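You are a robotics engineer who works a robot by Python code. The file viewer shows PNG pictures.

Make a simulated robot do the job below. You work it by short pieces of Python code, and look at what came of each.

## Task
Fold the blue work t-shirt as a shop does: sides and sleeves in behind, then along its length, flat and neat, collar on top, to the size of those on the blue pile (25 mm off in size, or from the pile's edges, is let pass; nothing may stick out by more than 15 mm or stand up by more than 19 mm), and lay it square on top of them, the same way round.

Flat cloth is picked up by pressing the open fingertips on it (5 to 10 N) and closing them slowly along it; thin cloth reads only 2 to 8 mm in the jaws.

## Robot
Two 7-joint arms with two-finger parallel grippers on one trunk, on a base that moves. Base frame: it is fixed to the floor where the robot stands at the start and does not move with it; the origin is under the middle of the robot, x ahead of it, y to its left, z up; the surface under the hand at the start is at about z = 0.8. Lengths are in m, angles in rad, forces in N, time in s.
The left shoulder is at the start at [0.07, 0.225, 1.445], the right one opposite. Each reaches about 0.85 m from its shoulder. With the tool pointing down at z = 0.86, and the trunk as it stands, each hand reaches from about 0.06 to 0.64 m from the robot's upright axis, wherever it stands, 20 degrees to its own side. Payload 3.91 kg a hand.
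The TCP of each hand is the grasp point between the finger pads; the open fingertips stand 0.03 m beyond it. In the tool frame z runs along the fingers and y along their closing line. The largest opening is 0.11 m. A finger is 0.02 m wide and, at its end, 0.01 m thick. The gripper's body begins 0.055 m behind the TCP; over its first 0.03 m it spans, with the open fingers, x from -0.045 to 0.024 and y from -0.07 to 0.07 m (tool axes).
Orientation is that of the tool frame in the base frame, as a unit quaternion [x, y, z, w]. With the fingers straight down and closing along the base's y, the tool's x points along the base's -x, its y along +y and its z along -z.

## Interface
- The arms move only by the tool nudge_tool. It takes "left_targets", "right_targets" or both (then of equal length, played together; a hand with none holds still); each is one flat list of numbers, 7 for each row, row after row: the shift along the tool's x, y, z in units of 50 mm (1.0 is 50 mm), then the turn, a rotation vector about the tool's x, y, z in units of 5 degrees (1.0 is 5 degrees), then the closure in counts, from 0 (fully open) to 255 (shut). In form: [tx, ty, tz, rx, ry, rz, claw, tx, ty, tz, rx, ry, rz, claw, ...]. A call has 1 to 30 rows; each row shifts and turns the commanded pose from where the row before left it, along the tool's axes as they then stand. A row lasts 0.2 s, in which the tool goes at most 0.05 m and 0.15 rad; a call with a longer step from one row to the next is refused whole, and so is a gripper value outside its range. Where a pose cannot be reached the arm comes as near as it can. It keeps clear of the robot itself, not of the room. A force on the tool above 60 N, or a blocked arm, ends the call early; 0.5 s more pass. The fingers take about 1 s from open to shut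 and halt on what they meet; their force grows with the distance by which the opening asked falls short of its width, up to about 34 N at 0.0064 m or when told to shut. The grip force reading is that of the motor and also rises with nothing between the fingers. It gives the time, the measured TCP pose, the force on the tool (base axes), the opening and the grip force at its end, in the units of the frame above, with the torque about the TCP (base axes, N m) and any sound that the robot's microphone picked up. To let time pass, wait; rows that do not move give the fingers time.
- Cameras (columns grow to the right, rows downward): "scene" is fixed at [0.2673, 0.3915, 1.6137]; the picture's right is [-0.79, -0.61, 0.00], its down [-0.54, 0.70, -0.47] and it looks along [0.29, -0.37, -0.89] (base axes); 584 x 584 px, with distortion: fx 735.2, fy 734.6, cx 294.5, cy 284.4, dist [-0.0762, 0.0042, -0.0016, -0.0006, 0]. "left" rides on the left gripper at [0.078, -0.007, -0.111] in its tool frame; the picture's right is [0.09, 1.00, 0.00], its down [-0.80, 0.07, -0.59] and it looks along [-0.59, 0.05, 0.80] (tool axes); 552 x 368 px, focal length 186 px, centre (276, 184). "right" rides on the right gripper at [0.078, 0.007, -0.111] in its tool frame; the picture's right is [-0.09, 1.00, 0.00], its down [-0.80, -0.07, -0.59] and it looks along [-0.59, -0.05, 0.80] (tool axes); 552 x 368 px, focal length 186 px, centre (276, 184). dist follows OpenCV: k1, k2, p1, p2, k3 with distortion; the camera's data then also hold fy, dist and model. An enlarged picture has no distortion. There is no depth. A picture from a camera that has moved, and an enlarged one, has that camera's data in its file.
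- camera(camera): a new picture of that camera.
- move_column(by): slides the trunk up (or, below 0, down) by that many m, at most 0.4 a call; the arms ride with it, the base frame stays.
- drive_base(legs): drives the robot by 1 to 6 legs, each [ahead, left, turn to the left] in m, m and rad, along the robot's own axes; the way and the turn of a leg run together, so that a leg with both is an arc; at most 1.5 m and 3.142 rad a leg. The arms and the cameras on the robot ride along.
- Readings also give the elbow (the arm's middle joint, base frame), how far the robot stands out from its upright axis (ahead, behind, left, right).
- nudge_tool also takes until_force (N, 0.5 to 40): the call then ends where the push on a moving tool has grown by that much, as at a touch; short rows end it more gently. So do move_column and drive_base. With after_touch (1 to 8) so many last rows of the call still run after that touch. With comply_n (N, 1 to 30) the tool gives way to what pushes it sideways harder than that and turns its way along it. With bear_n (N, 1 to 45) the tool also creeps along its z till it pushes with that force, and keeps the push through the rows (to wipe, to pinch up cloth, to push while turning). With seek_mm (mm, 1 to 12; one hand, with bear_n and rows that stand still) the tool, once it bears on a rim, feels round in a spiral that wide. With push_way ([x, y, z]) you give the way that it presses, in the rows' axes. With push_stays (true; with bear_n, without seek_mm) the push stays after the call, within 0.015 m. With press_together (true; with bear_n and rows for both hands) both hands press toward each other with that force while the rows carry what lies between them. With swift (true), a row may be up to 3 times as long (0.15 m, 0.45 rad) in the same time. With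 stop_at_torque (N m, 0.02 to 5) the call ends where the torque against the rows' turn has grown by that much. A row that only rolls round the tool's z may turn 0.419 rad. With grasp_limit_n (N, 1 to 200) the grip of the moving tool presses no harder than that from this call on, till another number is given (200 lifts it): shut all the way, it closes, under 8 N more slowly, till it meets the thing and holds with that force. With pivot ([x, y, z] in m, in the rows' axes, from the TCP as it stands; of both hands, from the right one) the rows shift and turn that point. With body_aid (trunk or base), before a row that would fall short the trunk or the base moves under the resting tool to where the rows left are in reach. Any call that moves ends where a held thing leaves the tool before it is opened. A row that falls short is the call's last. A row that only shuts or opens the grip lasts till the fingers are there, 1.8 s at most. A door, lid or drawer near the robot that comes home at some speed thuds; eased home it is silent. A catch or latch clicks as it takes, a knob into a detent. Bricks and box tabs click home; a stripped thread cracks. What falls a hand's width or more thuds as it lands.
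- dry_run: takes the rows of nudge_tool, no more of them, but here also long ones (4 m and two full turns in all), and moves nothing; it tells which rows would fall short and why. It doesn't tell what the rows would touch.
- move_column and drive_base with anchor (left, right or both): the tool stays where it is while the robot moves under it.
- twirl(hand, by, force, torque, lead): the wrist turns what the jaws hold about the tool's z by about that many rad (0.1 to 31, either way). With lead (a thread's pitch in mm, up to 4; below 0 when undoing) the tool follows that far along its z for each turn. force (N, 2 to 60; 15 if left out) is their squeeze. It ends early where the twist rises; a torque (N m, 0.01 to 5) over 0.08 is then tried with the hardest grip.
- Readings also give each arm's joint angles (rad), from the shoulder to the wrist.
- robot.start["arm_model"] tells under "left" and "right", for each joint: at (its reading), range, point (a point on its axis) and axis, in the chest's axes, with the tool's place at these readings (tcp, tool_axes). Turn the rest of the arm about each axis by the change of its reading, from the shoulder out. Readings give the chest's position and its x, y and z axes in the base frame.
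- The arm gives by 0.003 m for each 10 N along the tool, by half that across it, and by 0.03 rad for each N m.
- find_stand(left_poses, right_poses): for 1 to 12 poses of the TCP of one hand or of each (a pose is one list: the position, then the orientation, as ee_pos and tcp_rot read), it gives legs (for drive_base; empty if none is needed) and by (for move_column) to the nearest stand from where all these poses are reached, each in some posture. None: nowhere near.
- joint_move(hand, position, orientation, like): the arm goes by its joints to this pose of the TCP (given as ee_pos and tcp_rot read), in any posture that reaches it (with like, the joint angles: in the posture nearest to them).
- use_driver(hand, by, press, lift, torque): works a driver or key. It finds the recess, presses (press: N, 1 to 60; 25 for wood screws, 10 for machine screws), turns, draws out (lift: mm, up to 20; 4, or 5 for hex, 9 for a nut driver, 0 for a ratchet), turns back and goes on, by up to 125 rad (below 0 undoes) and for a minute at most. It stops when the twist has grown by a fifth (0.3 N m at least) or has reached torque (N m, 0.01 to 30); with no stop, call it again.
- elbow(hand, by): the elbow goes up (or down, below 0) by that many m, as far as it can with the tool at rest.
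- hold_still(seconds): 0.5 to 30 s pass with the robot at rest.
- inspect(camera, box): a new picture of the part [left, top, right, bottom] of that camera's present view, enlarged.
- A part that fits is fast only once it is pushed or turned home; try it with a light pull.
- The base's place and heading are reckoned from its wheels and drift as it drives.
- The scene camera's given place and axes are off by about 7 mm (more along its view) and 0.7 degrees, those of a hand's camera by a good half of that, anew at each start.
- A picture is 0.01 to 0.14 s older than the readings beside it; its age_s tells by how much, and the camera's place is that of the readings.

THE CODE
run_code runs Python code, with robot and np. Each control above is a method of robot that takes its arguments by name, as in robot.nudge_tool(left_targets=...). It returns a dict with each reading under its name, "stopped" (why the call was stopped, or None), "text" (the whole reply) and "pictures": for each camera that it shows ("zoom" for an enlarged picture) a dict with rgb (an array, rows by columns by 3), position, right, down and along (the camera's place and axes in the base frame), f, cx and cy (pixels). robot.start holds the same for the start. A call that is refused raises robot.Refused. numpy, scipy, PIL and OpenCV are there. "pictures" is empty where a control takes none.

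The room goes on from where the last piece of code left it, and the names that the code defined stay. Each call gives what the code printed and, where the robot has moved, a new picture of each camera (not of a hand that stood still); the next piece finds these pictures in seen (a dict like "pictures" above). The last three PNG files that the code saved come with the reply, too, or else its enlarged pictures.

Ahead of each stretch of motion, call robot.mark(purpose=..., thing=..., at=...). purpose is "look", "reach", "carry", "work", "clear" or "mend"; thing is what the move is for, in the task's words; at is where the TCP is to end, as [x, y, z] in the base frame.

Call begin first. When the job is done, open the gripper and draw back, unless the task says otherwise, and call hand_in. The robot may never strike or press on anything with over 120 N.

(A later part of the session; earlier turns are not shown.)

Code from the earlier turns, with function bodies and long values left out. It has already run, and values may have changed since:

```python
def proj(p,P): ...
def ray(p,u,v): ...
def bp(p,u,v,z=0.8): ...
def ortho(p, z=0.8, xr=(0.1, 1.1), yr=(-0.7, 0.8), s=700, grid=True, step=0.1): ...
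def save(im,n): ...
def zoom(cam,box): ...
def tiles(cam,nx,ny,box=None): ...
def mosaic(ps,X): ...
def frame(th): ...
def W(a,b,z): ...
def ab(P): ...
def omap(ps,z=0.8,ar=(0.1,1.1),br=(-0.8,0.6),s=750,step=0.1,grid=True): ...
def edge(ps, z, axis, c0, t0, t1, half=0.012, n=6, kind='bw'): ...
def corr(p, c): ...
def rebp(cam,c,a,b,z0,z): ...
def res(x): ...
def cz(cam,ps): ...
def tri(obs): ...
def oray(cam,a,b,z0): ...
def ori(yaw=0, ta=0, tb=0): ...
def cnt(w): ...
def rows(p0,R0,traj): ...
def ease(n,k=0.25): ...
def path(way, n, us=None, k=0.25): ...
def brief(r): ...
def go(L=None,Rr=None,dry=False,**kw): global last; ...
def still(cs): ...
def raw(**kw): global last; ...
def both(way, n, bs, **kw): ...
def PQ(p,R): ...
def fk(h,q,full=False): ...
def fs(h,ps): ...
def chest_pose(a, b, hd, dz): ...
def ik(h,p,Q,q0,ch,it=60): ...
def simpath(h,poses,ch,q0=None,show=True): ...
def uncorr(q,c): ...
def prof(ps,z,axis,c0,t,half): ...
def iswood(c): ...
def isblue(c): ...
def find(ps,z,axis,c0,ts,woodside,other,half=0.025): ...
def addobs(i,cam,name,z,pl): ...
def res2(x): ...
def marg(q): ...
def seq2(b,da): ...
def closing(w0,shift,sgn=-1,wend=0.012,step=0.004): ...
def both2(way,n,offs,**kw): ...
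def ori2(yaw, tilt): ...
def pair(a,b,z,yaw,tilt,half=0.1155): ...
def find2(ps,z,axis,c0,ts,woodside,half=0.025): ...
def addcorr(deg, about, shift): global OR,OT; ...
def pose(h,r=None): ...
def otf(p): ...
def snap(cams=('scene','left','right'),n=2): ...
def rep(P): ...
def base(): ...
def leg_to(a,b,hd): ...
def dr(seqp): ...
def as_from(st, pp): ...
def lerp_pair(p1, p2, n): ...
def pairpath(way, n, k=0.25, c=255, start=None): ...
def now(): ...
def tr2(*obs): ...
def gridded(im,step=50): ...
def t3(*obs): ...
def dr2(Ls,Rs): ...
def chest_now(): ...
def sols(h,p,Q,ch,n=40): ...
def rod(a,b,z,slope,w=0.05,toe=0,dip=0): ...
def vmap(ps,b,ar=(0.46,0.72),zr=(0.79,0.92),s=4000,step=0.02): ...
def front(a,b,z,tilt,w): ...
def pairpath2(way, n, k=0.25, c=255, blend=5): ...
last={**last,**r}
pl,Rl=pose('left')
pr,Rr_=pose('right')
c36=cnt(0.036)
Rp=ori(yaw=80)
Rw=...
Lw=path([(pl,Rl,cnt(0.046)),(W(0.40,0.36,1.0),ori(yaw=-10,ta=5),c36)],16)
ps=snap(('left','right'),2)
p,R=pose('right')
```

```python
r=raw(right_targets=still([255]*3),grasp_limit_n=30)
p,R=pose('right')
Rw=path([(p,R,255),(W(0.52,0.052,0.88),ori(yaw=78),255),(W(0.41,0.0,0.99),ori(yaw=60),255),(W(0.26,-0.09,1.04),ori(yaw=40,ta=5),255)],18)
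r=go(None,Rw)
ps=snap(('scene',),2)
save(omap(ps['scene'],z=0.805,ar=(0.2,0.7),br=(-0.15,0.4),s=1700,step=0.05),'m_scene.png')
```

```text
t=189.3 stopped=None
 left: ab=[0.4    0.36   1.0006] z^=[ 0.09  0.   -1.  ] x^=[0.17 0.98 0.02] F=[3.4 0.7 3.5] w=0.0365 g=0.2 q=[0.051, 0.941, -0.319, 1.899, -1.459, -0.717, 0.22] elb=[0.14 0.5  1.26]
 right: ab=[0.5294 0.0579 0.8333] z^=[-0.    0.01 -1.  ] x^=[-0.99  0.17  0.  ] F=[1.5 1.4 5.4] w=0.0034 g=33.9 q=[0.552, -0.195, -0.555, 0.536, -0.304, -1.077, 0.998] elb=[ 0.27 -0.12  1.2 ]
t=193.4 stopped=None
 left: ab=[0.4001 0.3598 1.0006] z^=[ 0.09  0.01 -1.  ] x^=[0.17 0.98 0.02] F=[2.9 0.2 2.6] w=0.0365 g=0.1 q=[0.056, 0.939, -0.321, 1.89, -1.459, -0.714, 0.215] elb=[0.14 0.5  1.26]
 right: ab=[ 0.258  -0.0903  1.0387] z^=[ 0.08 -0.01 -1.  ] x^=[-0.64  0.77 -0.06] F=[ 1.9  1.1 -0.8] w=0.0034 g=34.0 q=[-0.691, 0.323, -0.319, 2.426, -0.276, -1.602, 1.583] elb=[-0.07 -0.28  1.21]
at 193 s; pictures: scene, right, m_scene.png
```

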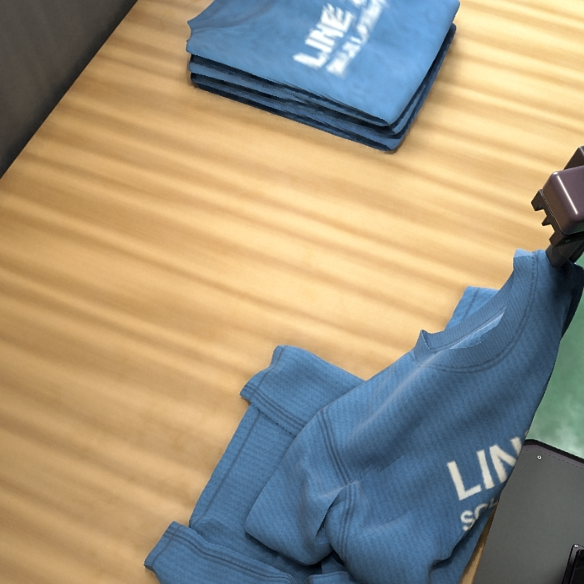

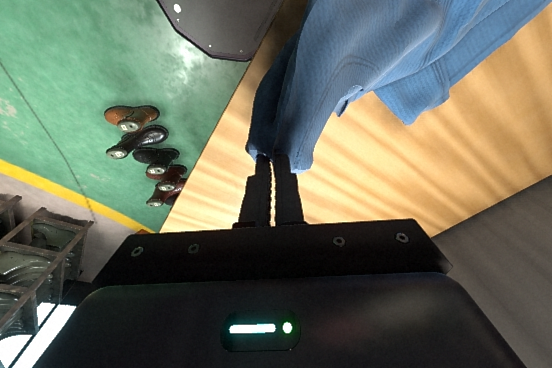

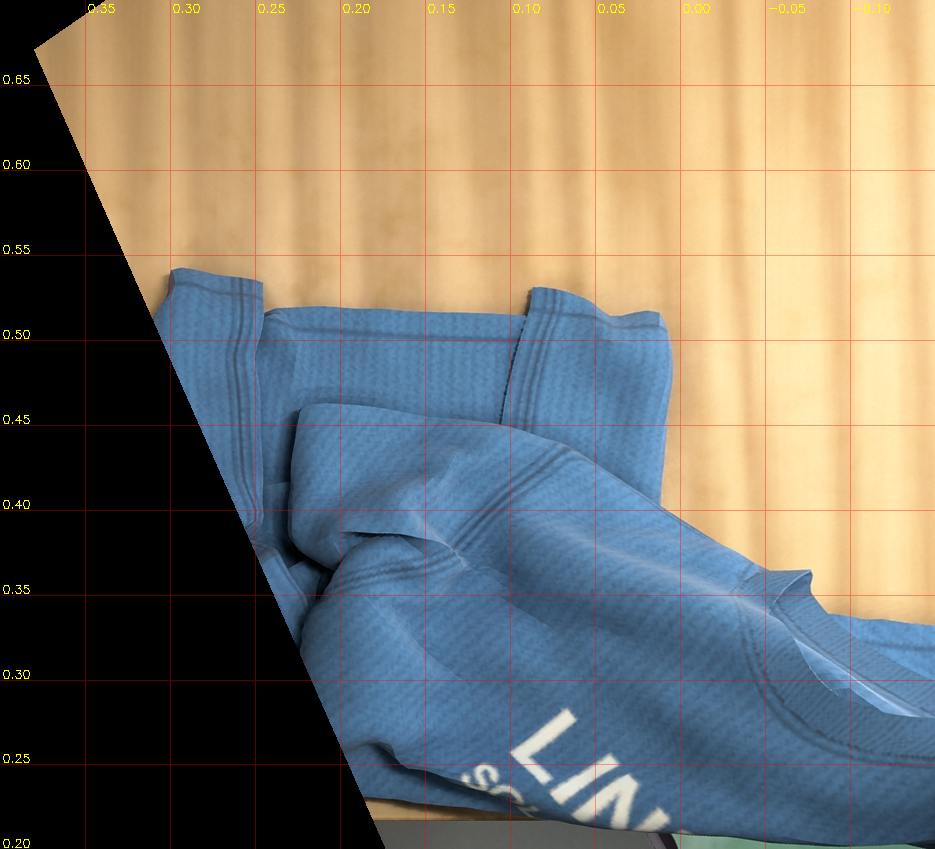

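```python
p,R=pose('left')
Rp=ori(yaw=-88)
Lw=path([(p,R,c36),(W(0.485,0.20,0.97),ori(yaw=-50),c36),(W(0.50,0.065,0.89),ori(yaw=-84),c36),(W(0.498,0.05,0.84),Rp,c36)],17,us=[0,0.45,0.83,1])
d=go(Lw,None,dry=True)
if 'every row' in d['text']:
    robot.mark(purpose="mend",thing="blue work t-shirt: take it by the hem to shake out the spoiled folds",at=rep(W(0.498,0.05,0.834)))
    r=go(Lw,None)
    ps=snap(('left',),2)
    save(omap(ps['left'],z=0.805,ar=(0.35,0.6),br=(-0.08,0.22),s=3000,step=0.02),'m_left.png')
```

```text
every row is in reach
t=198.7 stopped=None
 left: ab=[0.4984 0.0502 0.8407] z^=[ 0. -0. -1.] x^=[1.   0.03 0.  ] F=[ 2.  -0.7  4. ] w=0.0357 g=0.0 q=[0.902, -0.066, -1.653, 0.599, -0.977, -0.333, -0.935] elb=[0.34 0.22 1.26]
 right: ab=[ 0.2582 -0.0924  1.0388] z^=[ 0.08 -0.01 -1.  ] x^=[-0.64  0.76 -0.06] F=[ 0.2 -0.6 -1.2] w=0.0034 g=33.7 q=[-0.695, 0.326, -0.318, 2.429, -0.276, -1.6, 1.583] elb=[-0.07 -0.28  1.21]
at 199 s; pictures: scene, left, m_left.png
```

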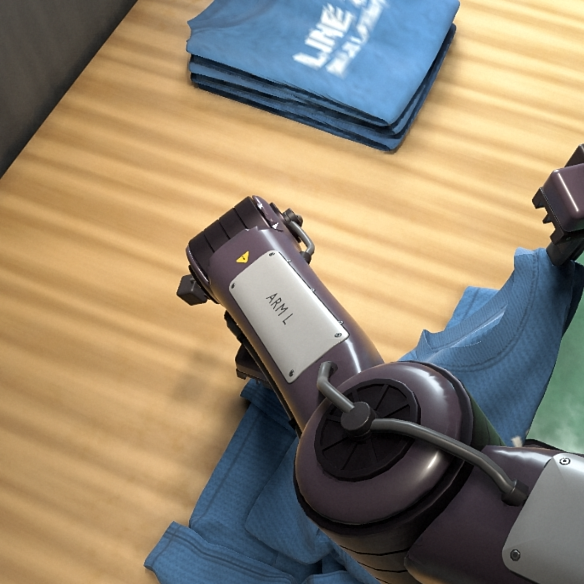

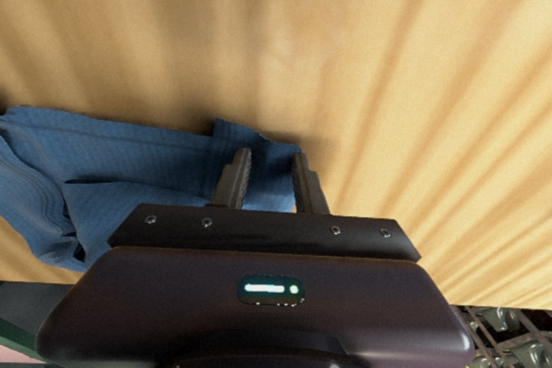

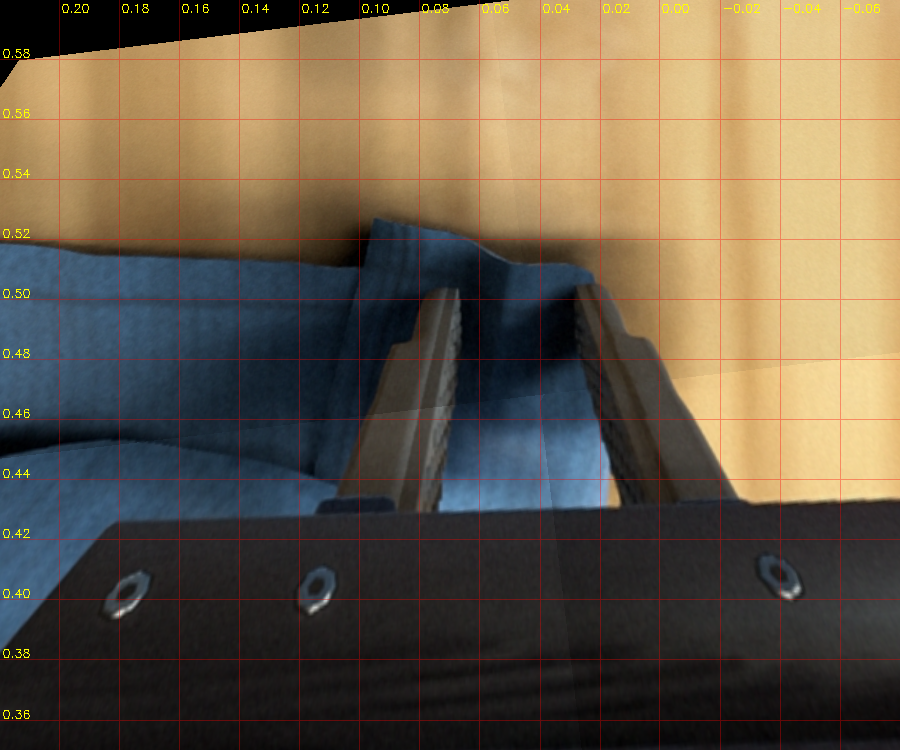

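```python
r=raw(left_targets=still([c36]*7),bear_n=7)
r=raw(left_targets=still([cnt(w) for w in (0.030,0.024,0.018,0.013)]+[255]*3),bear_n=7,grasp_limit_n=200)
if last['left_grip_force']<25: r=raw(left_targets=still([255]*3),grasp_limit_n=30)
```

```text
t=200.3 stopped=None
 left: ab=[0.4982 0.0499 0.8371] z^=[ 0. -0. -1.] x^=[1.   0.03 0.  ] F=[ 3.6 -0.1  4.4] w=0.0357 g=0.1 q=[0.897, -0.08, -1.656, 0.569, -0.967, -0.325, -0.949] elb=[0.34 0.21 1.26]
 right: ab=[ 0.2581 -0.0924  1.0388] z^=[ 0.08 -0.01 -1.  ] x^=[-0.64  0.76 -0.06] F=[ 0.3 -0.2 -1.3] w=0.0034 g=34.2 q=[-0.695, 0.326, -0.318, 2.429, -0.276, -1.6, 1.583] elb=[-0.07 -0.28  1.21]
t=206.8 stopped=None
 left: ab=[0.4986 0.0497 0.8363] z^=[-0.   -0.01 -1.  ] x^=[ 1.    0.03 -0.  ] F=[1.8 0.2 6.7] w=0.0061 g=14.8 q=[0.895, -0.086, -1.656, 0.557, -0.963, -0.318, -0.956] elb=[0.34 0.21 1.26]
 right: ab=[ 0.258  -0.0924  1.0388] z^=[ 0.08 -0.01 -1.  ] x^=[-0.64  0.76 -0.06] F=[ 0.8 -0.3 -1.2] w=0.0034 g=34.0 q=[-0.693, 0.325, -0.318, 2.428, -0.276, -1.6, 1.583] elb=[-0.07 -0.28  1.21]
t=207.5 stopped=None
 left: ab=[0.4983 0.0495 0.8364] z^=[-0.   -0.01 -1.  ] x^=[ 1.    0.03 -0.  ] F=[ 3.1 -0.1  4.6] w=0.0053 g=30.4 q=[0.895, -0.084, -1.656, 0.56, -0.965, -0.319, -0.955] elb=[0.34 0.21 1.26]
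 right: ab=[ 0.2581 -0.0925  1.0388] z^=[ 0.08 -0.01 -1.  ] x^=[-0.64  0.76 -0.06] F=[ 0.6 -0.7 -1.3] w=0.0034 g=34.2 q=[-0.695, 0.325, -0.318, 2.429, -0.276, -1.6, 1.583] elb=[-0.07 -0.28  1.21]
at 208 s; pictures: scene, left
```

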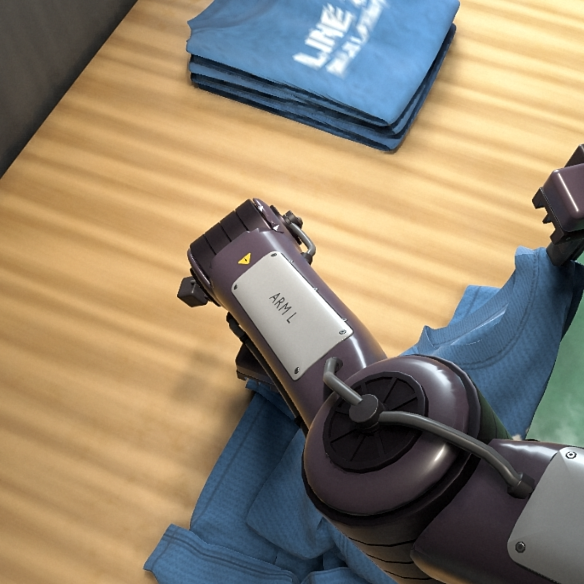

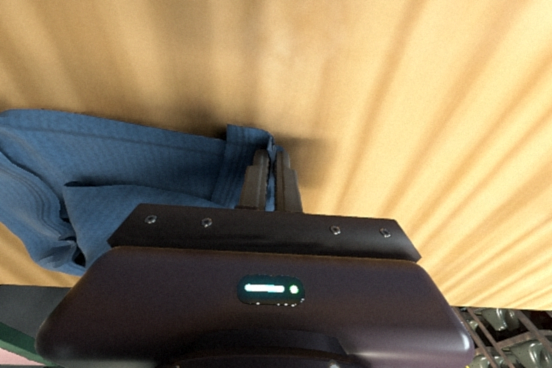

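```python
pl,Rl=pose('left'); pr,Rr_=pose('right')
us=[0,0.4,0.72,1]
Sw=[(pr,Rr_,255),(W(0.36,-0.12,1.23),ori(yaw=95,ta=25),255),(W(0.46,-0.14,1.32),ori(yaw=145,ta=50),255),(W(0.62,-0.19,1.33),ori(yaw=180,ta=62),255)]
Hw=[(pl,Rl,255),(W(0.53,0.07,0.95),ori(yaw=-80,ta=10),255),(W(0.62,0.17,1.18),ori(yaw=-45,ta=42),255),(W(0.63,0.38,1.32),ori(yaw=0,ta=62),255)]
Rw=path(Sw,30,us=us,k=0.12); Lw=path(Hw,30,us=us,k=0.12)
for nm,w_,p0,R0 in(('R',Rw,pr,Rr_),('L',Lw,pl,Rl)):
    rr=np.array(rows(p0,R0,w_)).reshape(-1,7); print(nm,np.linalg.norm(rr[:,:3],axis=1).max()*0.05,np.radians(np.linalg.norm(rr[:,3:6],axis=1).max()*5))
print(np.round([np.linalg.norm(l[0]-r_[0]) for l,r_ in zip(Lw,Rw)],2))
d=go(Lw,Rw,dry=True)
print([ (j['range']) for j in robot.start['arm_model']['right']['joints']] if 'joints' in robot.start['arm_model']['right'] else robot.start['arm_model']['right'])
```

```text
R 0.024497458430088274 0.11055628381678165
L 0.03553493559363112 0.11154562766142469
[0.35 0.35 0.36 0.36 0.37 0.37 0.38 0.38 0.38 0.38 0.38 0.38 0.38 0.38
 0.37 0.37 0.37 0.37 0.37 0.37 0.38 0.38 0.4  0.42 0.44 0.47 0.5  0.54
 0.56 0.57]
right hand would fall short: row 4, 5, 6, 7, 8, 9, 10, 11, 12, 13, 14, 15, 16, 17, 18, 19 (row 4: the arm would meet the robot's body; short by 0.007 m and 0.035 rad; another posture of the arm reaches the last pose; with body_aid the robot looks for a place from which the rows are in reach)
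{'at': [0.11275, -0.06597, -0.44035, 1.72107, -0.04485, -1.84935, 0.48817], 'range': [[-1.15192, 2.96706], [-0.40143, 2.56563], [-2.56563, 2.56563], [0.03491, 2.51327], [-1.46608, 1.46608], [-2.00713, 2.00713], [-3.00197, 3.00197]], 'point': [[0.0649, -0.1577, 0.0001], [0.0649, -0.2277, 0.0], [0.0753, -0.2216, -0.0892], [0.1175, -0.1989, -0.2946], [0.3698, -0.0794, -0.2339], [0.4334, -0.0456, -0.2129], [0.4337, -0.0455, -0.2679]], 'axis': [[0.0, -1.0, -0.0019], [-0.9933, 0.0002, -0.1159], [0.1157, 0.0678, -0.991], [0.4303, -0.9026, -0.0115], [0.2483, 0.1307, -0.9598], [0.4688, -0.8833, 0.001], [0.0056, 0.0018, -1.0]], 'slides': [False, False, False, False, False, False, False], 'tcp': [0.4345, -0.0453, -0.4029], 'tool_axes': [[-1.0, 0.0004, -0.0056], [0.0003, 1.0, 0.0018], [0.0056, 0.0018, -1.0]]}
at 208 s; pictures: scene
```

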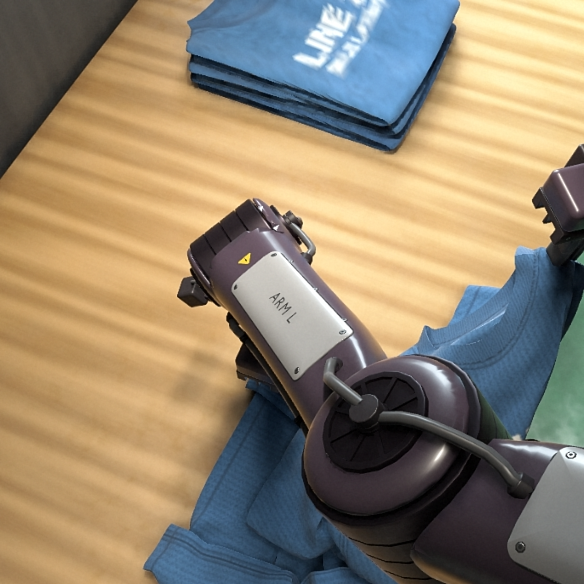

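```python
us=[0,0.2,0.45,0.74,1]
Sw=[(pr,Rr_,255),(W(0.34,-0.13,1.11),ori(yaw=65,ta=10),255),(W(0.45,-0.16,1.24),ori(yaw=105,ta=28),255),(W(0.55,-0.17,1.32),ori(yaw=148,ta=50),255),(W(0.66,-0.19,1.33),ori(yaw=180,ta=62),255)]
Hw=[(pl,Rl,255),(W(0.51,0.055,0.87),ori(yaw=-86,ta=3),255),(W(0.57,0.08,0.98),ori(yaw=-78,ta=18),255),(W(0.67,0.18,1.19),ori(yaw=-45,ta=45),255),(W(0.67,0.38,1.32),ori(yaw=0,ta=62),255)]
Rw=path(Sw,30,us=us,k=0.12); Lw=path(Hw,30,us=us,k=0.12)
d=go(Lw,Rw,dry=True)
ch=chest_now()
o=simpath('right',[(p,R) for p,R,c in Rw[4::5]],ch)
o=simpath('left',[(p,R) for p,R,c in Lw[4::5]],ch)
```

```text
right hand would fall short: row 9, 10, 11, 12, 13, 14, 15, 16, 17, 18, 19, 20, 21, 22, 23, 24, 25, 26, 27, 28, 29 (row 9: the arm would meet the robot's body; short by 0.007 m and 0.035 rad; another posture of the arm reaches the last pose; with body_aid the robot looks for a place from which the rows are in reach)
   right [ 0.31 -0.12  1.08] q [-0.57  0.07 -0.15  2.46 -0.32 -1.75  1.04] err 0.000 elbow [-0.05 -0.19  1.18]
   right [ 0.39 -0.14  1.17] q [-0.25 -0.09 -0.04  2.47 -0.37 -1.93  0.42] err 0.000 elbow [ 0.04 -0.15  1.15]
   right [ 0.47 -0.16  1.26] q [ 0.08 -0.18  0.06  2.41 -0.4  -1.95 -0.17] err 0.000 elbow [ 0.14 -0.12  1.15]
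   right [ 0.53 -0.17  1.31] q [ 0.25 -0.18  0.12  2.32 -0.54 -1.78 -0.55] err 0.000 elbow [ 0.19 -0.13  1.16]
   right [ 0.6  -0.18  1.33] q [ 0.36 -0.05  0.15  2.13 -0.69 -1.51 -0.75] err 0.000 elbow [ 0.22 -0.17  1.17]
   right [ 0.66 -0.19  1.33] q [ 0.45  0.22  0.03  1.94 -0.68 -1.23 -0.82] err 0.000 elbow [ 0.24 -0.25  1.19]
   left [0.5  0.05 0.86] q [ 0.92 -0.02 -1.64  0.69 -0.98 -0.37 -0.89] err 0.000 elbow [0.34 0.25 1.26]
   left [0.53 0.06 0.91] q [ 0.99  0.16 -1.6   1.02 -1.   -0.53 -0.71] err 0.000 elbow [0.35 0.3  1.28]
   left [0.59 0.09 1.01] q [ 1.1   0.35 -1.5   1.32 -1.03 -0.68 -0.51] err 0.000 elbow [0.36 0.35 1.32]
   left [0.66 0.15 1.15] q [ 1.2   0.59 -1.33  1.56 -1.01 -0.8  -0.27] err 0.000 elbow [0.35 0.42 1.36]
   left [0.68 0.26 1.26] q [ 1.18  0.94 -1.13  1.78 -0.86 -0.74 -0.03] err 0.000 elbow [0.28 0.5  1.38]
   left [0.67 0.38 1.32] q [ 1.09  1.27 -1.    1.87 -0.66 -0.56  0.2 ] err 0.000 elbow [0.2  0.55 1.41]
at 208 s; pictures: scene
```

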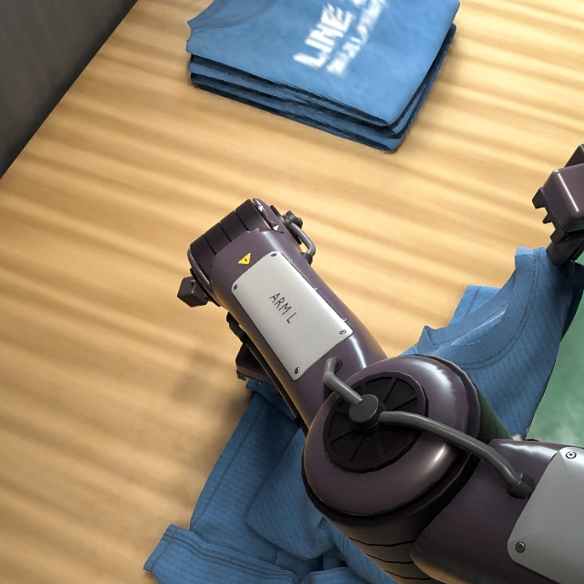

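```python
us=[0,0.2,0.45,0.74,1]
for Sw in ([(pr,Rr_,255),(W(0.37,-0.14,1.09),ori(yaw=62,ta=8),255),(W(0.50,-0.17,1.22),ori(yaw=100,ta=25),255),(W(0.61,-0.18,1.32),ori(yaw=145,ta=48),255),(W(0.71,-0.19,1.33),ori(yaw=180,ta=62),255)],
           [(pr,Rr_,255),(W(0.38,-0.17,1.08),ori(yaw=60,ta=8),255),(W(0.53,-0.21,1.20),ori(yaw=100,ta=28),255),(W(0.64,-0.21,1.32),ori(yaw=145,ta=50),255),(W(0.72,-0.19,1.33),ori(yaw=180,ta=62),255)]):
    Hw=[(pl,Rl,255),(W(0.51,0.055,0.87),ori(yaw=-86,ta=3),255),(W(0.59,0.08,0.98),ori(yaw=-78,ta=22),255),(W(0.71,0.18,1.19),ori(yaw=-45,ta=48),255),(W(0.73,0.38,1.32),ori(yaw=0,ta=62),255)]
    Rw=path(Sw,30,us=us,k=0.12); Lw=path(Hw,30,us=us,k=0.12)
    d=go(Lw,Rw,dry=True)
    if 'every row' in d['text']: break
```

```text
right hand would fall short: row 9, 10, 11, 12, 13, 14, 15, 16, 17, 18, 19, 20, 21, 22, 23, 24, 25, 26, 27, 28, 29 (row 9: the arm would meet the robot's body; short by 0.004 m and 0.017 rad; another posture of the arm reaches the last pose; with body_aid the robot looks for a place from which the rows are in reach)
right hand would fall short: row 9, 10, 11, 12, 13, 14, 15, 16, 17, 18, 19, 20, 21, 22, 23, 24, 25, 26, 27, 28, 29, 30 (row 9: the arm would meet the robot's body; short by 0.01 m and 0.035 rad; another posture of the arm reaches the last pose; with body_aid the robot looks for a place from which the rows are in reach)
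at 208 s; pictures: scene
```

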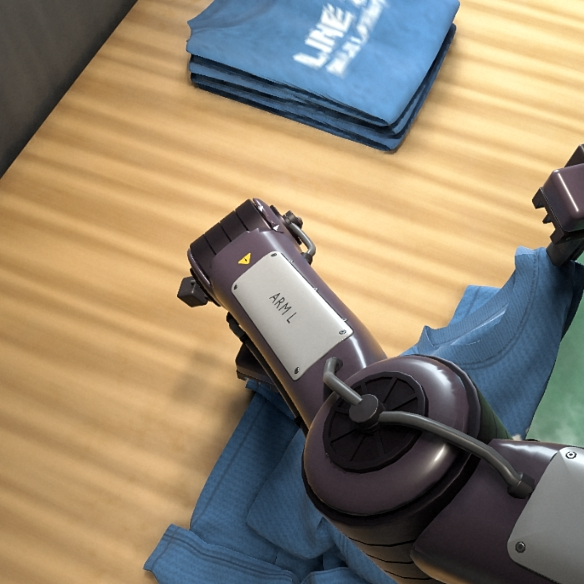

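```python
us=[0,0.2,0.45,0.74,1]
for Sw in ([(pr,Rr_,255),(W(0.37,-0.12,1.10),ori(yaw=42,ta=25),255),(W(0.50,-0.14,1.24),ori(yaw=60,ta=58),255),(W(0.60,-0.16,1.32),ori(yaw=122,ta=70),255),(W(0.70,-0.19,1.33),ori(yaw=180,ta=66),255)],
           [(pr,Rr_,255),(W(0.39,-0.12,1.09),ori(yaw=40,ta=30),255),(W(0.53,-0.14,1.22),ori(yaw=55,ta=65),255),(W(0.63,-0.16,1.31),ori(yaw=120,ta=75),255),(W(0.71,-0.19,1.33),ori(yaw=180,ta=66),255)]):
    Hw=[(pl,Rl,255),(W(0.51,0.055,0.87),ori(yaw=-86,ta=3),255),(W(0.59,0.08,0.98),ori(yaw=-78,ta=22),255),(W(0.71,0.18,1.19),ori(yaw=-45,ta=48),255),(W(0.72,0.38,1.32),ori(yaw=0,ta=66),255)]
    Rw=path(Sw,30,us=us,k=0.1); Lw=path(Hw,30,us=us,k=0.1)
    for nm,w_,p0,R0 in(('R',Rw,pr,Rr_),('L',Lw,pl,Rl)):
        rr=np.array(rows(p0,R0,w_)).reshape(-1,7); print(nm,np.linalg.norm(rr[:,:3],axis=1).max()*0.05,np.radians(np.linalg.norm(rr[:,3:6],axis=1).max()*5))
    d=go(Lw,Rw,dry=True)
    if 'every row' in d['text']: break
o=simpath('right',[(p,R) for p,R,c in Rw[4::5]],ch)
o=simpath('left',[(p,R) for p,R,c in Lw[4::5]],ch)
```

```text
R 0.030379503842105717 0.13985204664512804
L 0.03590497932778202 0.11619235597253454
every row is in reach
   right [ 0.34 -0.11  1.08] q [-0.54  0.33 -0.24  2.44 -0.29 -1.52  1.53] err 0.000 elbow [-0.04 -0.27  1.19]
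   right [ 0.44 -0.13  1.17] q [-0.29  0.48 -0.2   2.47 -0.34 -1.4   1.52] err 0.000 elbow [ 0.03 -0.31  1.18]
   right [ 0.52 -0.14  1.26] q [ 0.05  0.72 -0.26  2.4  -0.39 -1.24  1.44] err 0.000 elbow [ 0.12 -0.37  1.22]
   right [ 0.58 -0.16  1.31] q [ 0.4   0.86 -0.4   2.26 -0.56 -1.14  1.08] err 0.000 elbow [ 0.19 -0.4   1.27]
   right [ 0.64 -0.17  1.33] q [ 0.72  0.93 -0.63  2.04 -0.6  -0.95  0.53] err 0.000 elbow [ 0.23 -0.41  1.31]
   right [ 0.7  -0.19  1.33] q [ 0.96  0.9  -0.8   1.8  -0.65 -0.84  0.01] err 0.000 elbow [ 0.26 -0.4   1.34]
   left [0.5  0.05 0.86] q [ 0.93 -0.01 -1.64  0.7  -0.98 -0.38 -0.88] err 0.000 elbow [0.34 0.25 1.26]
   left [0.54 0.06 0.91] q [ 1.    0.16 -1.61  1.03 -0.97 -0.54 -0.72] err 0.000 elbow [0.35 0.3  1.28]
   left [0.61 0.09 1.01] q [ 1.11  0.34 -1.53  1.27 -0.93 -0.69 -0.58] err 0.000 elbow [0.36 0.35 1.32]
   left [0.69 0.15 1.15] q [ 1.22  0.54 -1.37  1.44 -0.86 -0.77 -0.4 ] err 0.000 elbow [0.35 0.41 1.36]
   left [0.72 0.26 1.26] q [ 1.2   0.86 -1.19  1.63 -0.69 -0.71 -0.19] err 0.000 elbow [0.3  0.49 1.38]
   left [0.72 0.38 1.32] q [ 1.11  1.15 -1.05  1.7  -0.51 -0.54  0.06] err 0.000 elbow [0.23 0.54 1.39]
at 208 s; pictures: scene
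```

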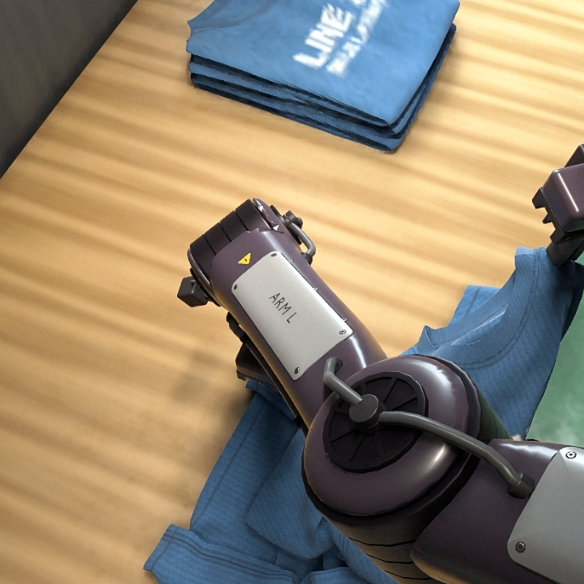

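```python
Hw[-1]=(W(0.71,0.36,1.32),ori(yaw=0,ta=66),255)
Lw=path(Hw,30,us=us,k=0.1)
robot.mark(purpose="mend",thing="blue work t-shirt: hang it so that the spoiled folds fall out",at=rep(W(0.71,0.36,1.32)))
r=go(Lw,Rw)
```

```text
t=214.7 stopped=None
 left: ab=[0.7076 0.3607 1.3209] z^=[ 0.92  0.   -0.4 ] x^=[-0.  1.  0.] F=[ 1.5 -1.5  1.7] w=0.0049 g=29.1 q=[1.1, 1.168, -1.035, 1.805, -0.536, -0.625, 0.106] elb=[0.24 0.53 1.39]
 right: ab=[ 0.6989 -0.1909  1.3291] z^=[ 0.91 -0.   -0.4 ] x^=[-0. -1. -0.] F=[ 2.1  0.4 -2.3] w=0.0034 g=34.2 q=[0.916, 0.916, -0.752, 1.838, -0.654, -0.846, 0.017] elb=[ 0.26 -0.42  1.34]
at 215 s; pictures: scene, right, left
```

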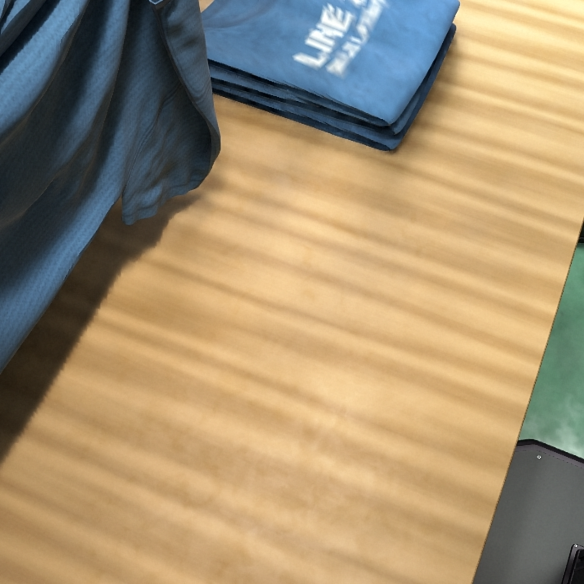

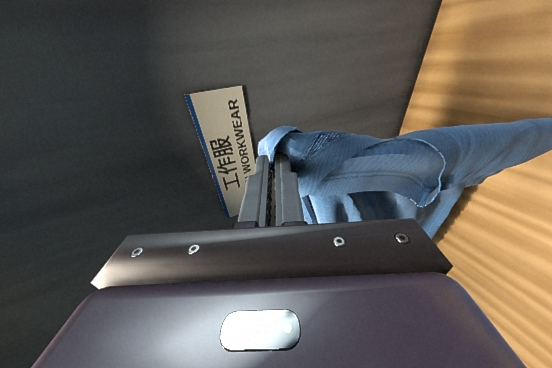

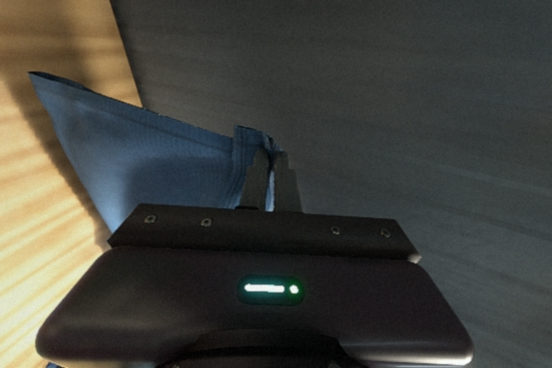

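```python
z1=zoom('scene',[0,0,292,292]); z2=zoom('right',[230,60,552,275]); z3=zoom('left',[0,40,330,260])
```

```text
at 216 s; pictures: 686_zoom.png, 687_zoom.png, 688_zoom.png
```

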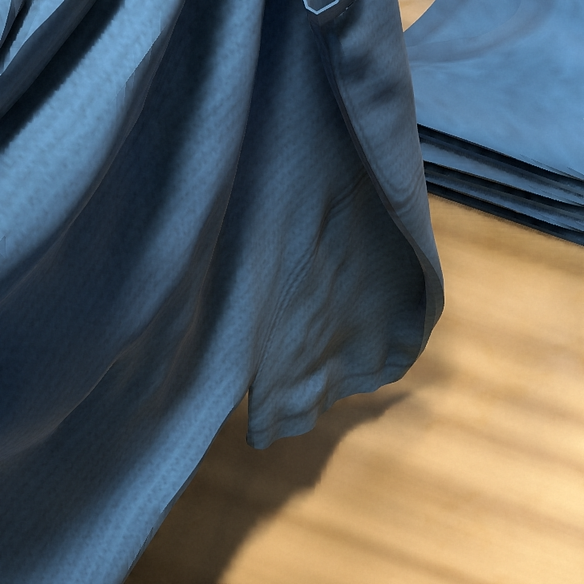

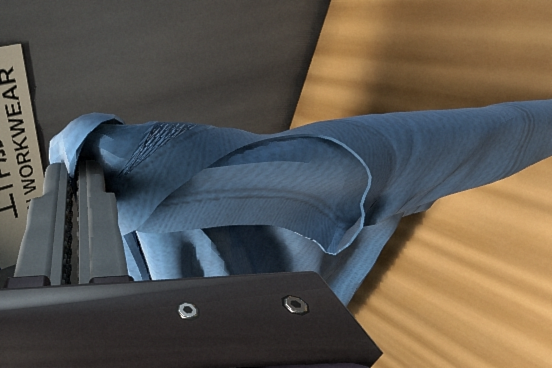

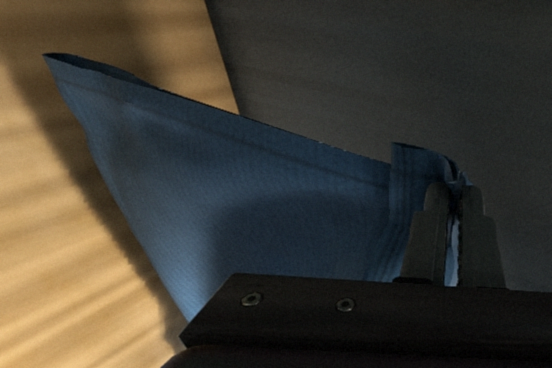

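```python
sp=snap(('scene',),1)['scene'][0]
for z in (0.8,0.83,0.86,0.9): print(z,[np.round(ab(bp(seen['scene'],u,v,z)),3) for u,v in((128,225),(200,187),(220,150),(123,198),(0,372))])
pl,Rl=pose('left'); pr,Rr_=pose('right')
Sw=[(pr,Rr_,255),(W(0.75,-0.195,1.345),ori(yaw=255,ta=66),255),(W(0.80,-0.20,1.35),ori(yaw=330,ta=66),255)]
Hw=[(pl,Rl,255),(W(0.755,0.375,1.335),ori(yaw=0,ta=66),255),(W(0.80,0.39,1.34),ori(yaw=0,ta=66),255)]
Rw=path(Sw,22,us=[0,.5,1],k=0.12); Lw=path(Hw,22,us=[0,.5,1],k=0.12)
d=go(Lw,Rw,dry=True)
for y_end in (330,310,290):
    Rs=[Rw[10],Rw[-1],(W(0.55,-0.2,1.09),ori(yaw=(330+y_end)/2,ta=50),255),(W(0.27,-0.2,0.845),ori(yaw=y_end,ta=30),255)]
    Ls=[Lw[10],Lw[-1],(W(0.55,0.39,1.09),ori(yaw=0,ta=50),255),(W(0.27,0.39,0.845),ori(yaw=0,ta=30),255)]
    d=go(Ls,Rs,dry=True)
    o=simpath('right',[(p,R) for p,R,c in Rs],chest_now())
```

```text
0.8 [array([ 0.763, -0.07 ,  0.8  ]), array([ 0.704, -0.162,  0.8  ]), array([ 0.707, -0.229,  0.8  ]), array([ 0.79 , -0.105,  0.8  ]), array([0.801, 0.172, 0.8  ])]
0.83 [array([ 0.748, -0.056,  0.83 ]), array([ 0.691, -0.144,  0.83 ]), array([ 0.694, -0.209,  0.83 ]), array([ 0.774, -0.089,  0.83 ]), array([0.784, 0.177, 0.83 ])]
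0.86 [array([ 0.733, -0.042,  0.86 ]), array([ 0.678, -0.127,  0.86 ]), array([ 0.681, -0.189,  0.86 ]), array([ 0.758, -0.074,  0.86 ]), array([0.768, 0.183, 0.86 ])]
0.9 [array([ 0.713, -0.023,  0.9  ]), array([ 0.661, -0.104,  0.9  ]), array([ 0.664, -0.162,  0.9  ]), array([ 0.737, -0.053,  0.9  ]), array([0.746, 0.19 , 0.9  ])]
every row is in reach
every row is in reach
   right [ 0.75 -0.19  1.34] q [ 1.29  0.88 -1.15  1.6  -0.62 -0.7  -1.18] err 0.000 elbow [ 0.29 -0.4   1.4 ]
   right [ 0.8  -0.2   1.35] q [ 1.6   0.77 -1.55  1.36 -0.54 -0.52 -2.35] err 0.000 elbow [ 0.32 -0.37  1.45]
   right [ 0.55 -0.2   1.09] q [ 1.23  1.18 -1.88  2.02 -0.1  -0.81 -2.44] err 0.000 elbow [ 0.21 -0.45  1.39]
   right [ 0.27 -0.2   0.84] q [ 0.67  0.94 -2.3   1.77  0.64 -0.79 -2.67] err 0.000 elbow [ 0.2  -0.41  1.29]
every row is in reach
   right [ 0.75 -0.19  1.34] q [ 1.29  0.88 -1.15  1.6  -0.62 -0.7  -1.18] err 0.000 elbow [ 0.29 -0.4   1.4 ]
   right [ 0.8  -0.2   1.35] q [ 1.6   0.77 -1.55  1.36 -0.54 -0.52 -2.35] err 0.000 elbow [ 0.32 -0.37  1.45]
   right [ 0.55 -0.2   1.09] q [ 1.19  1.18 -1.84  2.02 -0.1  -0.81 -2.28] err 0.000 elbow [ 0.21 -0.45  1.39]
   right [ 0.27 -0.2   0.84] q [ 0.63  0.95 -2.25  1.77  0.64 -0.78 -2.35] err 0.000 elbow [ 0.19 -0.41  1.29]
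every row is in reach
   right [ 0.75 -0.19  1.34] q [ 1.29  0.88 -1.15  1.6  -0.62 -0.7  -1.18] err 0.000 elbow [ 0.29 -0.4   1.4 ]
   right [ 0.8  -0.2   1.35] q [ 1.6   0.77 -1.55  1.36 -0.54 -0.52 -2.35] err 0.000 elbow [ 0.32 -0.37  1.45]
   right [ 0.55 -0.2   1.09] q [ 1.15  1.19 -1.8   2.02 -0.1  -0.81 -2.12] err 0.000 elbow [ 0.21 -0.45  1.39]
   right [ 0.27 -0.2   0.84] q [ 0.58  0.97 -2.18  1.77  0.63 -0.76 -2.04] err 0.000 elbow [ 0.18 -0.41  1.28]
at 216 s; pictures: scene, 689_zoom.png
```

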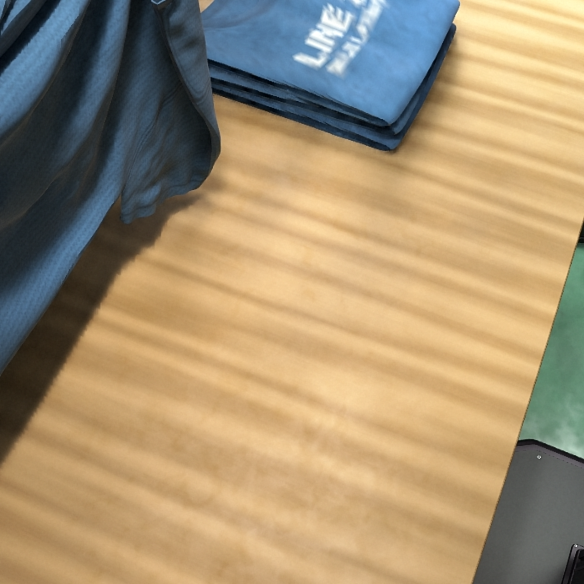

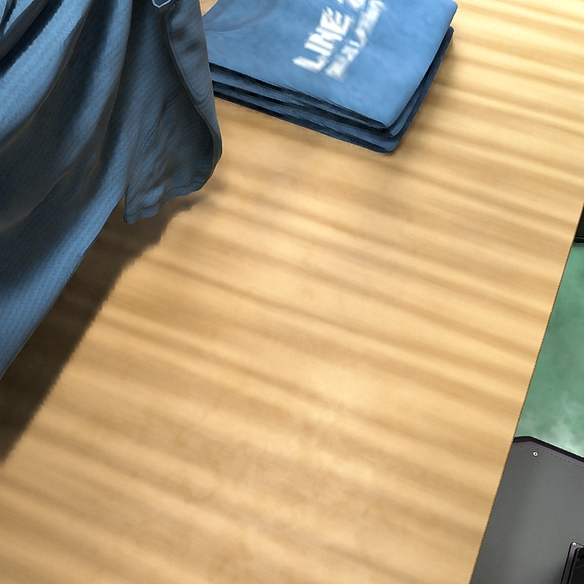

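```python
Sw=[(pr,Rr_,255),(W(0.75,-0.195,1.345),ori(yaw=260,ta=66),255),(W(0.80,-0.20,1.35),ori(yaw=342,ta=66),255)]
Rw=path(Sw,24,us=[0,.5,1],k=0.12); Lw=path(Hw,24,us=[0,.5,1],k=0.12)
d=go(Lw,Rw,dry=True)
if 'every row' in d['text']:
    r=go(Lw,Rw)
    z2=zoom('right',[0,40,330,260])
```

```text
every row is in reach
t=221.1 stopped=None
 left: ab=[0.8003 0.3905 1.3392] z^=[ 0.91 -0.   -0.41] x^=[0. 1. 0.] F=[ 0.9 -1.7  1.5] w=0.0049 g=29.1 q=[1.229, 0.929, -1.023, 1.36, -0.569, -0.48, -0.082] elb=[0.3  0.49 1.39]
 right: ab=[ 0.8003 -0.1997  1.35  ] z^=[ 0.91 -0.   -0.41] x^=[0.13 0.95 0.28] F=[ 0.9 -1.4 -0.9] w=0.0034 g=33.9 q=[1.63, 0.792, -1.588, 1.395, -0.539, -0.517, -2.527] elb=[ 0.32 -0.39  1.46]
at 221 s; pictures: scene, right, left, 697_zoom.png
```

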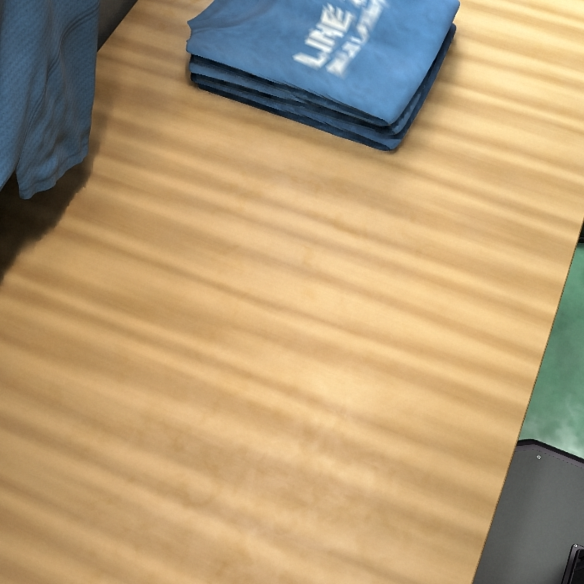

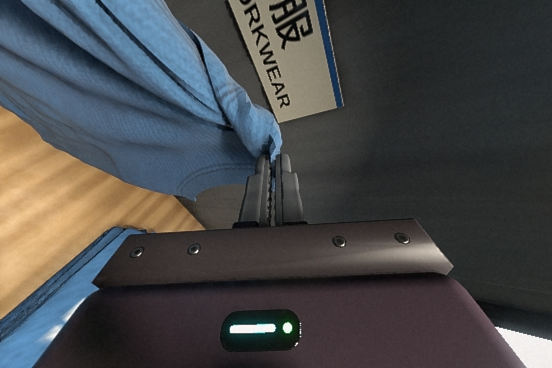

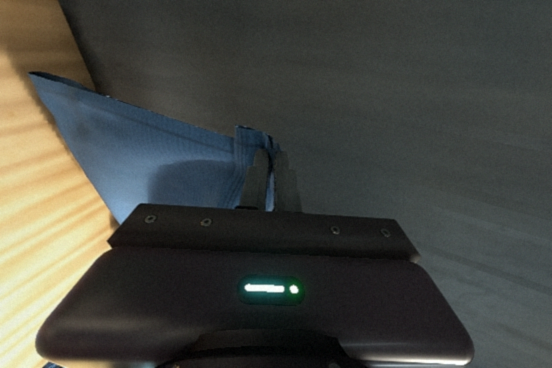

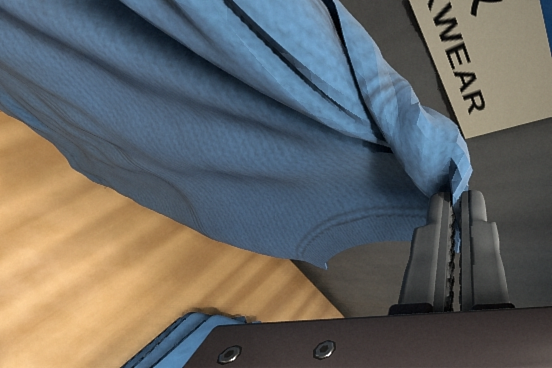

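```python
pl,Rl=pose('left'); pr,Rr_=pose('right')
way=[(0.735,1.295,64),(0.52,1.085,54),(0.335,0.905,40),(0.275,0.85,35)]
Sw=[(pr,Rr_,255)]+[(W(a,-0.205,z),ori(yaw=342,ta=t),255) for a,z,t in way]
Hw=[(pl,Rl,255)]+[(W(a,0.408,z),ori(yaw=0,ta=t),255) for a,z,t in way]
Rw=path(Sw,28); Lw=path(Hw,28)
d=go(Lw,Rw,dry=True)
if 'every row' in d['text']:
    robot.mark(purpose="mend",thing="blue work t-shirt: lay it out flat again",at=rep(W(0.275,0.408,0.85)))
    r=go(Lw,Rw)
    ps=snap(('scene','left'),2)
    save(omap(ps['scene'],z=0.803,ar=(0.2,0.9),br=(-0.35,0.4),s=1300,step=0.05),'m_scene.png')
    save(omap(ps['left'],z=0.803,ar=(0.2,0.9),br=(0.1,0.55),s=1300,step=0.05),'m_left.png')
```

```text
every row is in reach
t=228.4 stopped=None
 left: ab=[0.2754 0.4046 0.8485] z^=[ 0.58  0.   -0.82] x^=[-0.  1. -0.] F=[ 1.4 -0.1  4. ] w=0.0049 g=28.0 q=[0.168, 1.194, -1.735, 1.679, 0.674, -0.431, -0.229] elb=[0.13 0.53 1.32]
 right: ab=[ 0.2763 -0.2062  0.8491] z^=[ 0.58 -0.   -0.82] x^=[0.25 0.95 0.18] F=[ 1.4 -0.3 -0.1] w=0.003 g=34.2 q=[0.689, 0.892, -2.407, 1.73, 0.84, -0.78, -2.934] elb=[ 0.21 -0.42  1.28]
at 228 s; pictures: scene, right, left, m_scene.png, m_left.png
```

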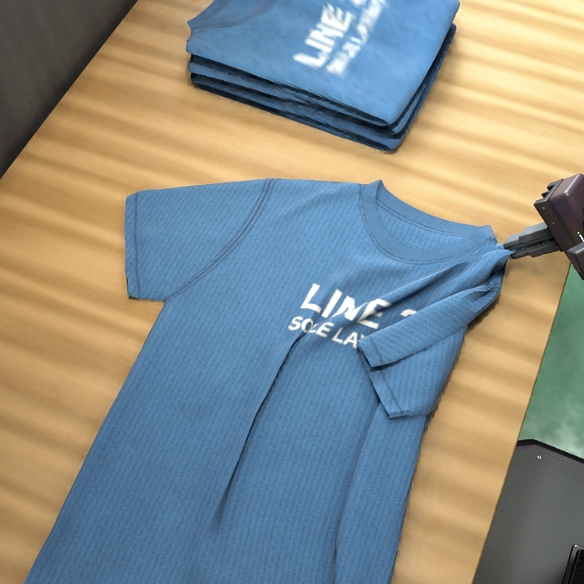

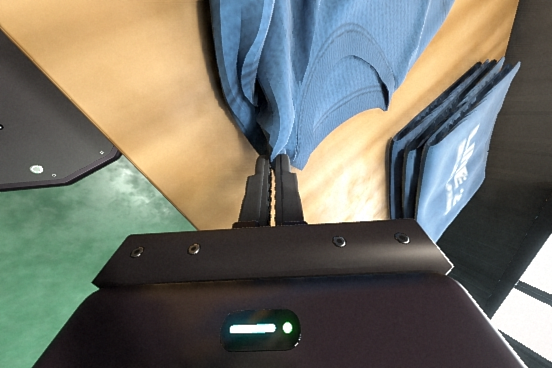

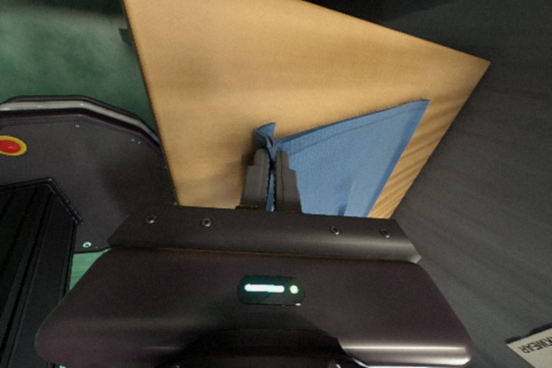

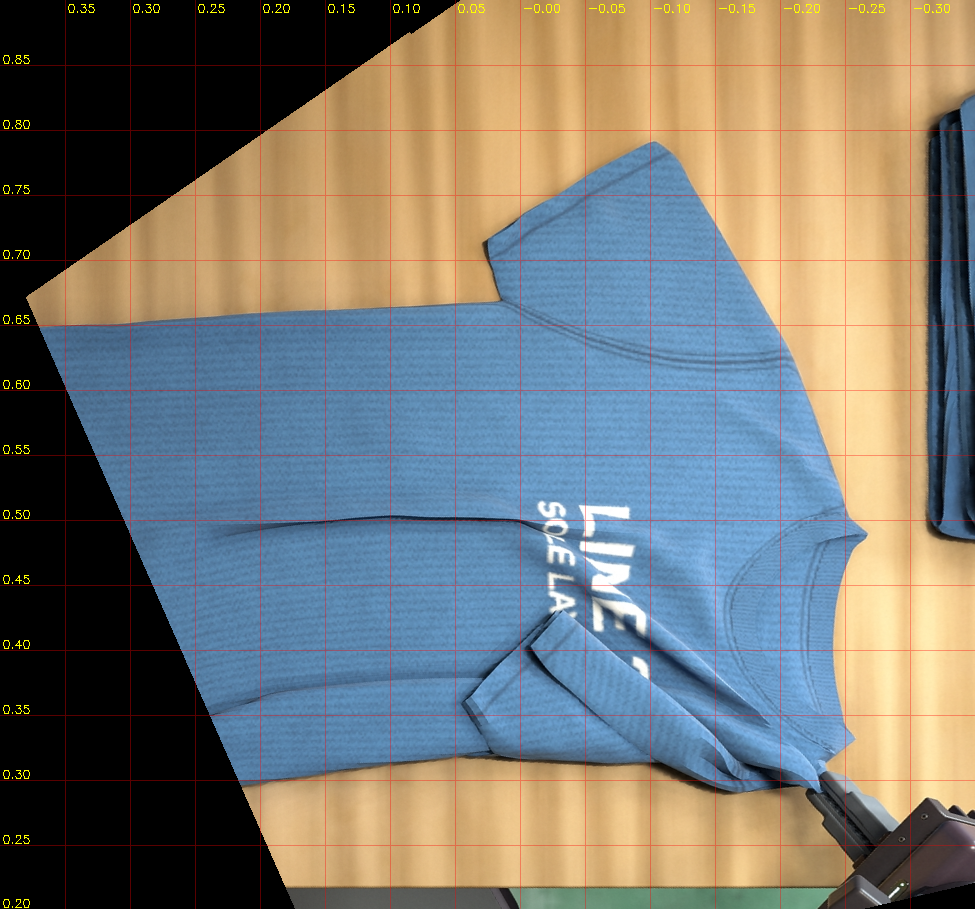

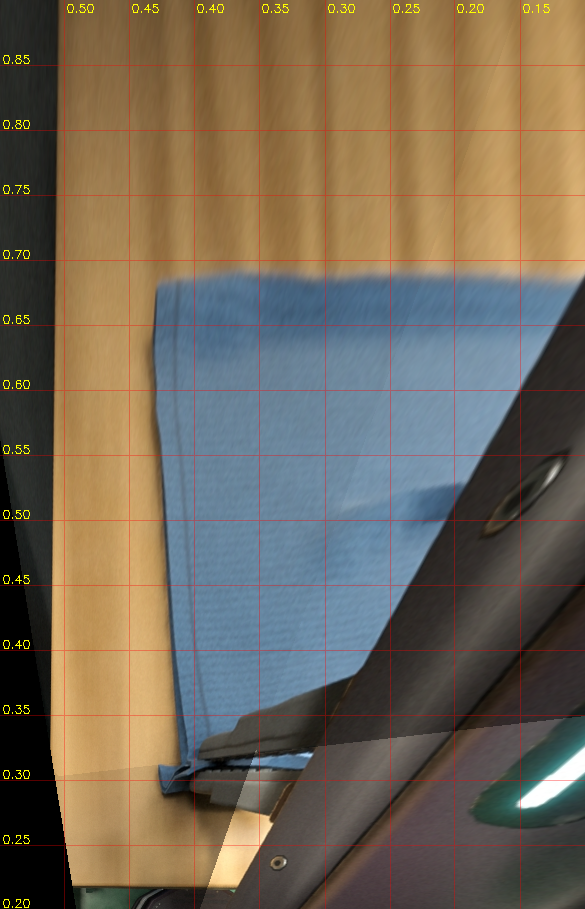

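```python
pl,Rl=pose('left'); pr,Rr_=pose('right')
c25=cnt(0.028)
zl=Rl.apply([0,0,1]); zr=Rr_.apply([0,0,1])
us=[0,0.12,0.42,0.82,1]
Sw=[(pr,Rr_,c25),(pr-0.04*zr,ori(yaw=335,ta=33),c25),(W(0.34,-0.21,0.955),ori(yaw=285,ta=18),c36),(W(0.52,-0.215,0.92),ori(yaw=203,ta=2),c36),(W(0.550,-0.216,0.868),ori(yaw=182),c36)]
Hw=[(pl,Rl,c25),(pl-0.04*zl,ori(yaw=0,ta=33),c25),(W(0.34,0.408,0.95),ori(yaw=0,ta=18),c36),(W(0.51,0.412,0.915),ori(yaw=2,ta=2),c36),(W(0.537,0.412,0.868),ori(yaw=2),c36)]
Rw=[(pr,Rr_,c25)]+path(Sw,26,us=us,k=0.15); Lw=[(pl,Rl,c25)]+path(Hw,26,us=us,k=0.15)
for nm,w_,p0,R0 in(('R',Rw,pr,Rr_),('L',Lw,pl,Rl)):
    rr=np.array(rows(p0,R0,w_)).reshape(-1,7); print(nm,np.linalg.norm(rr[:,:3],axis=1).max()*0.05,np.radians(np.linalg.norm(rr[:,3:6],axis=1).max()*5))
d=go(Lw,Rw,dry=True)
```

```text
R 0.02326952601309664 0.1565664824230795
L 0.021986758916881413 0.03760238693391837
every row is in reach
at 228 s; pictures: scene
```

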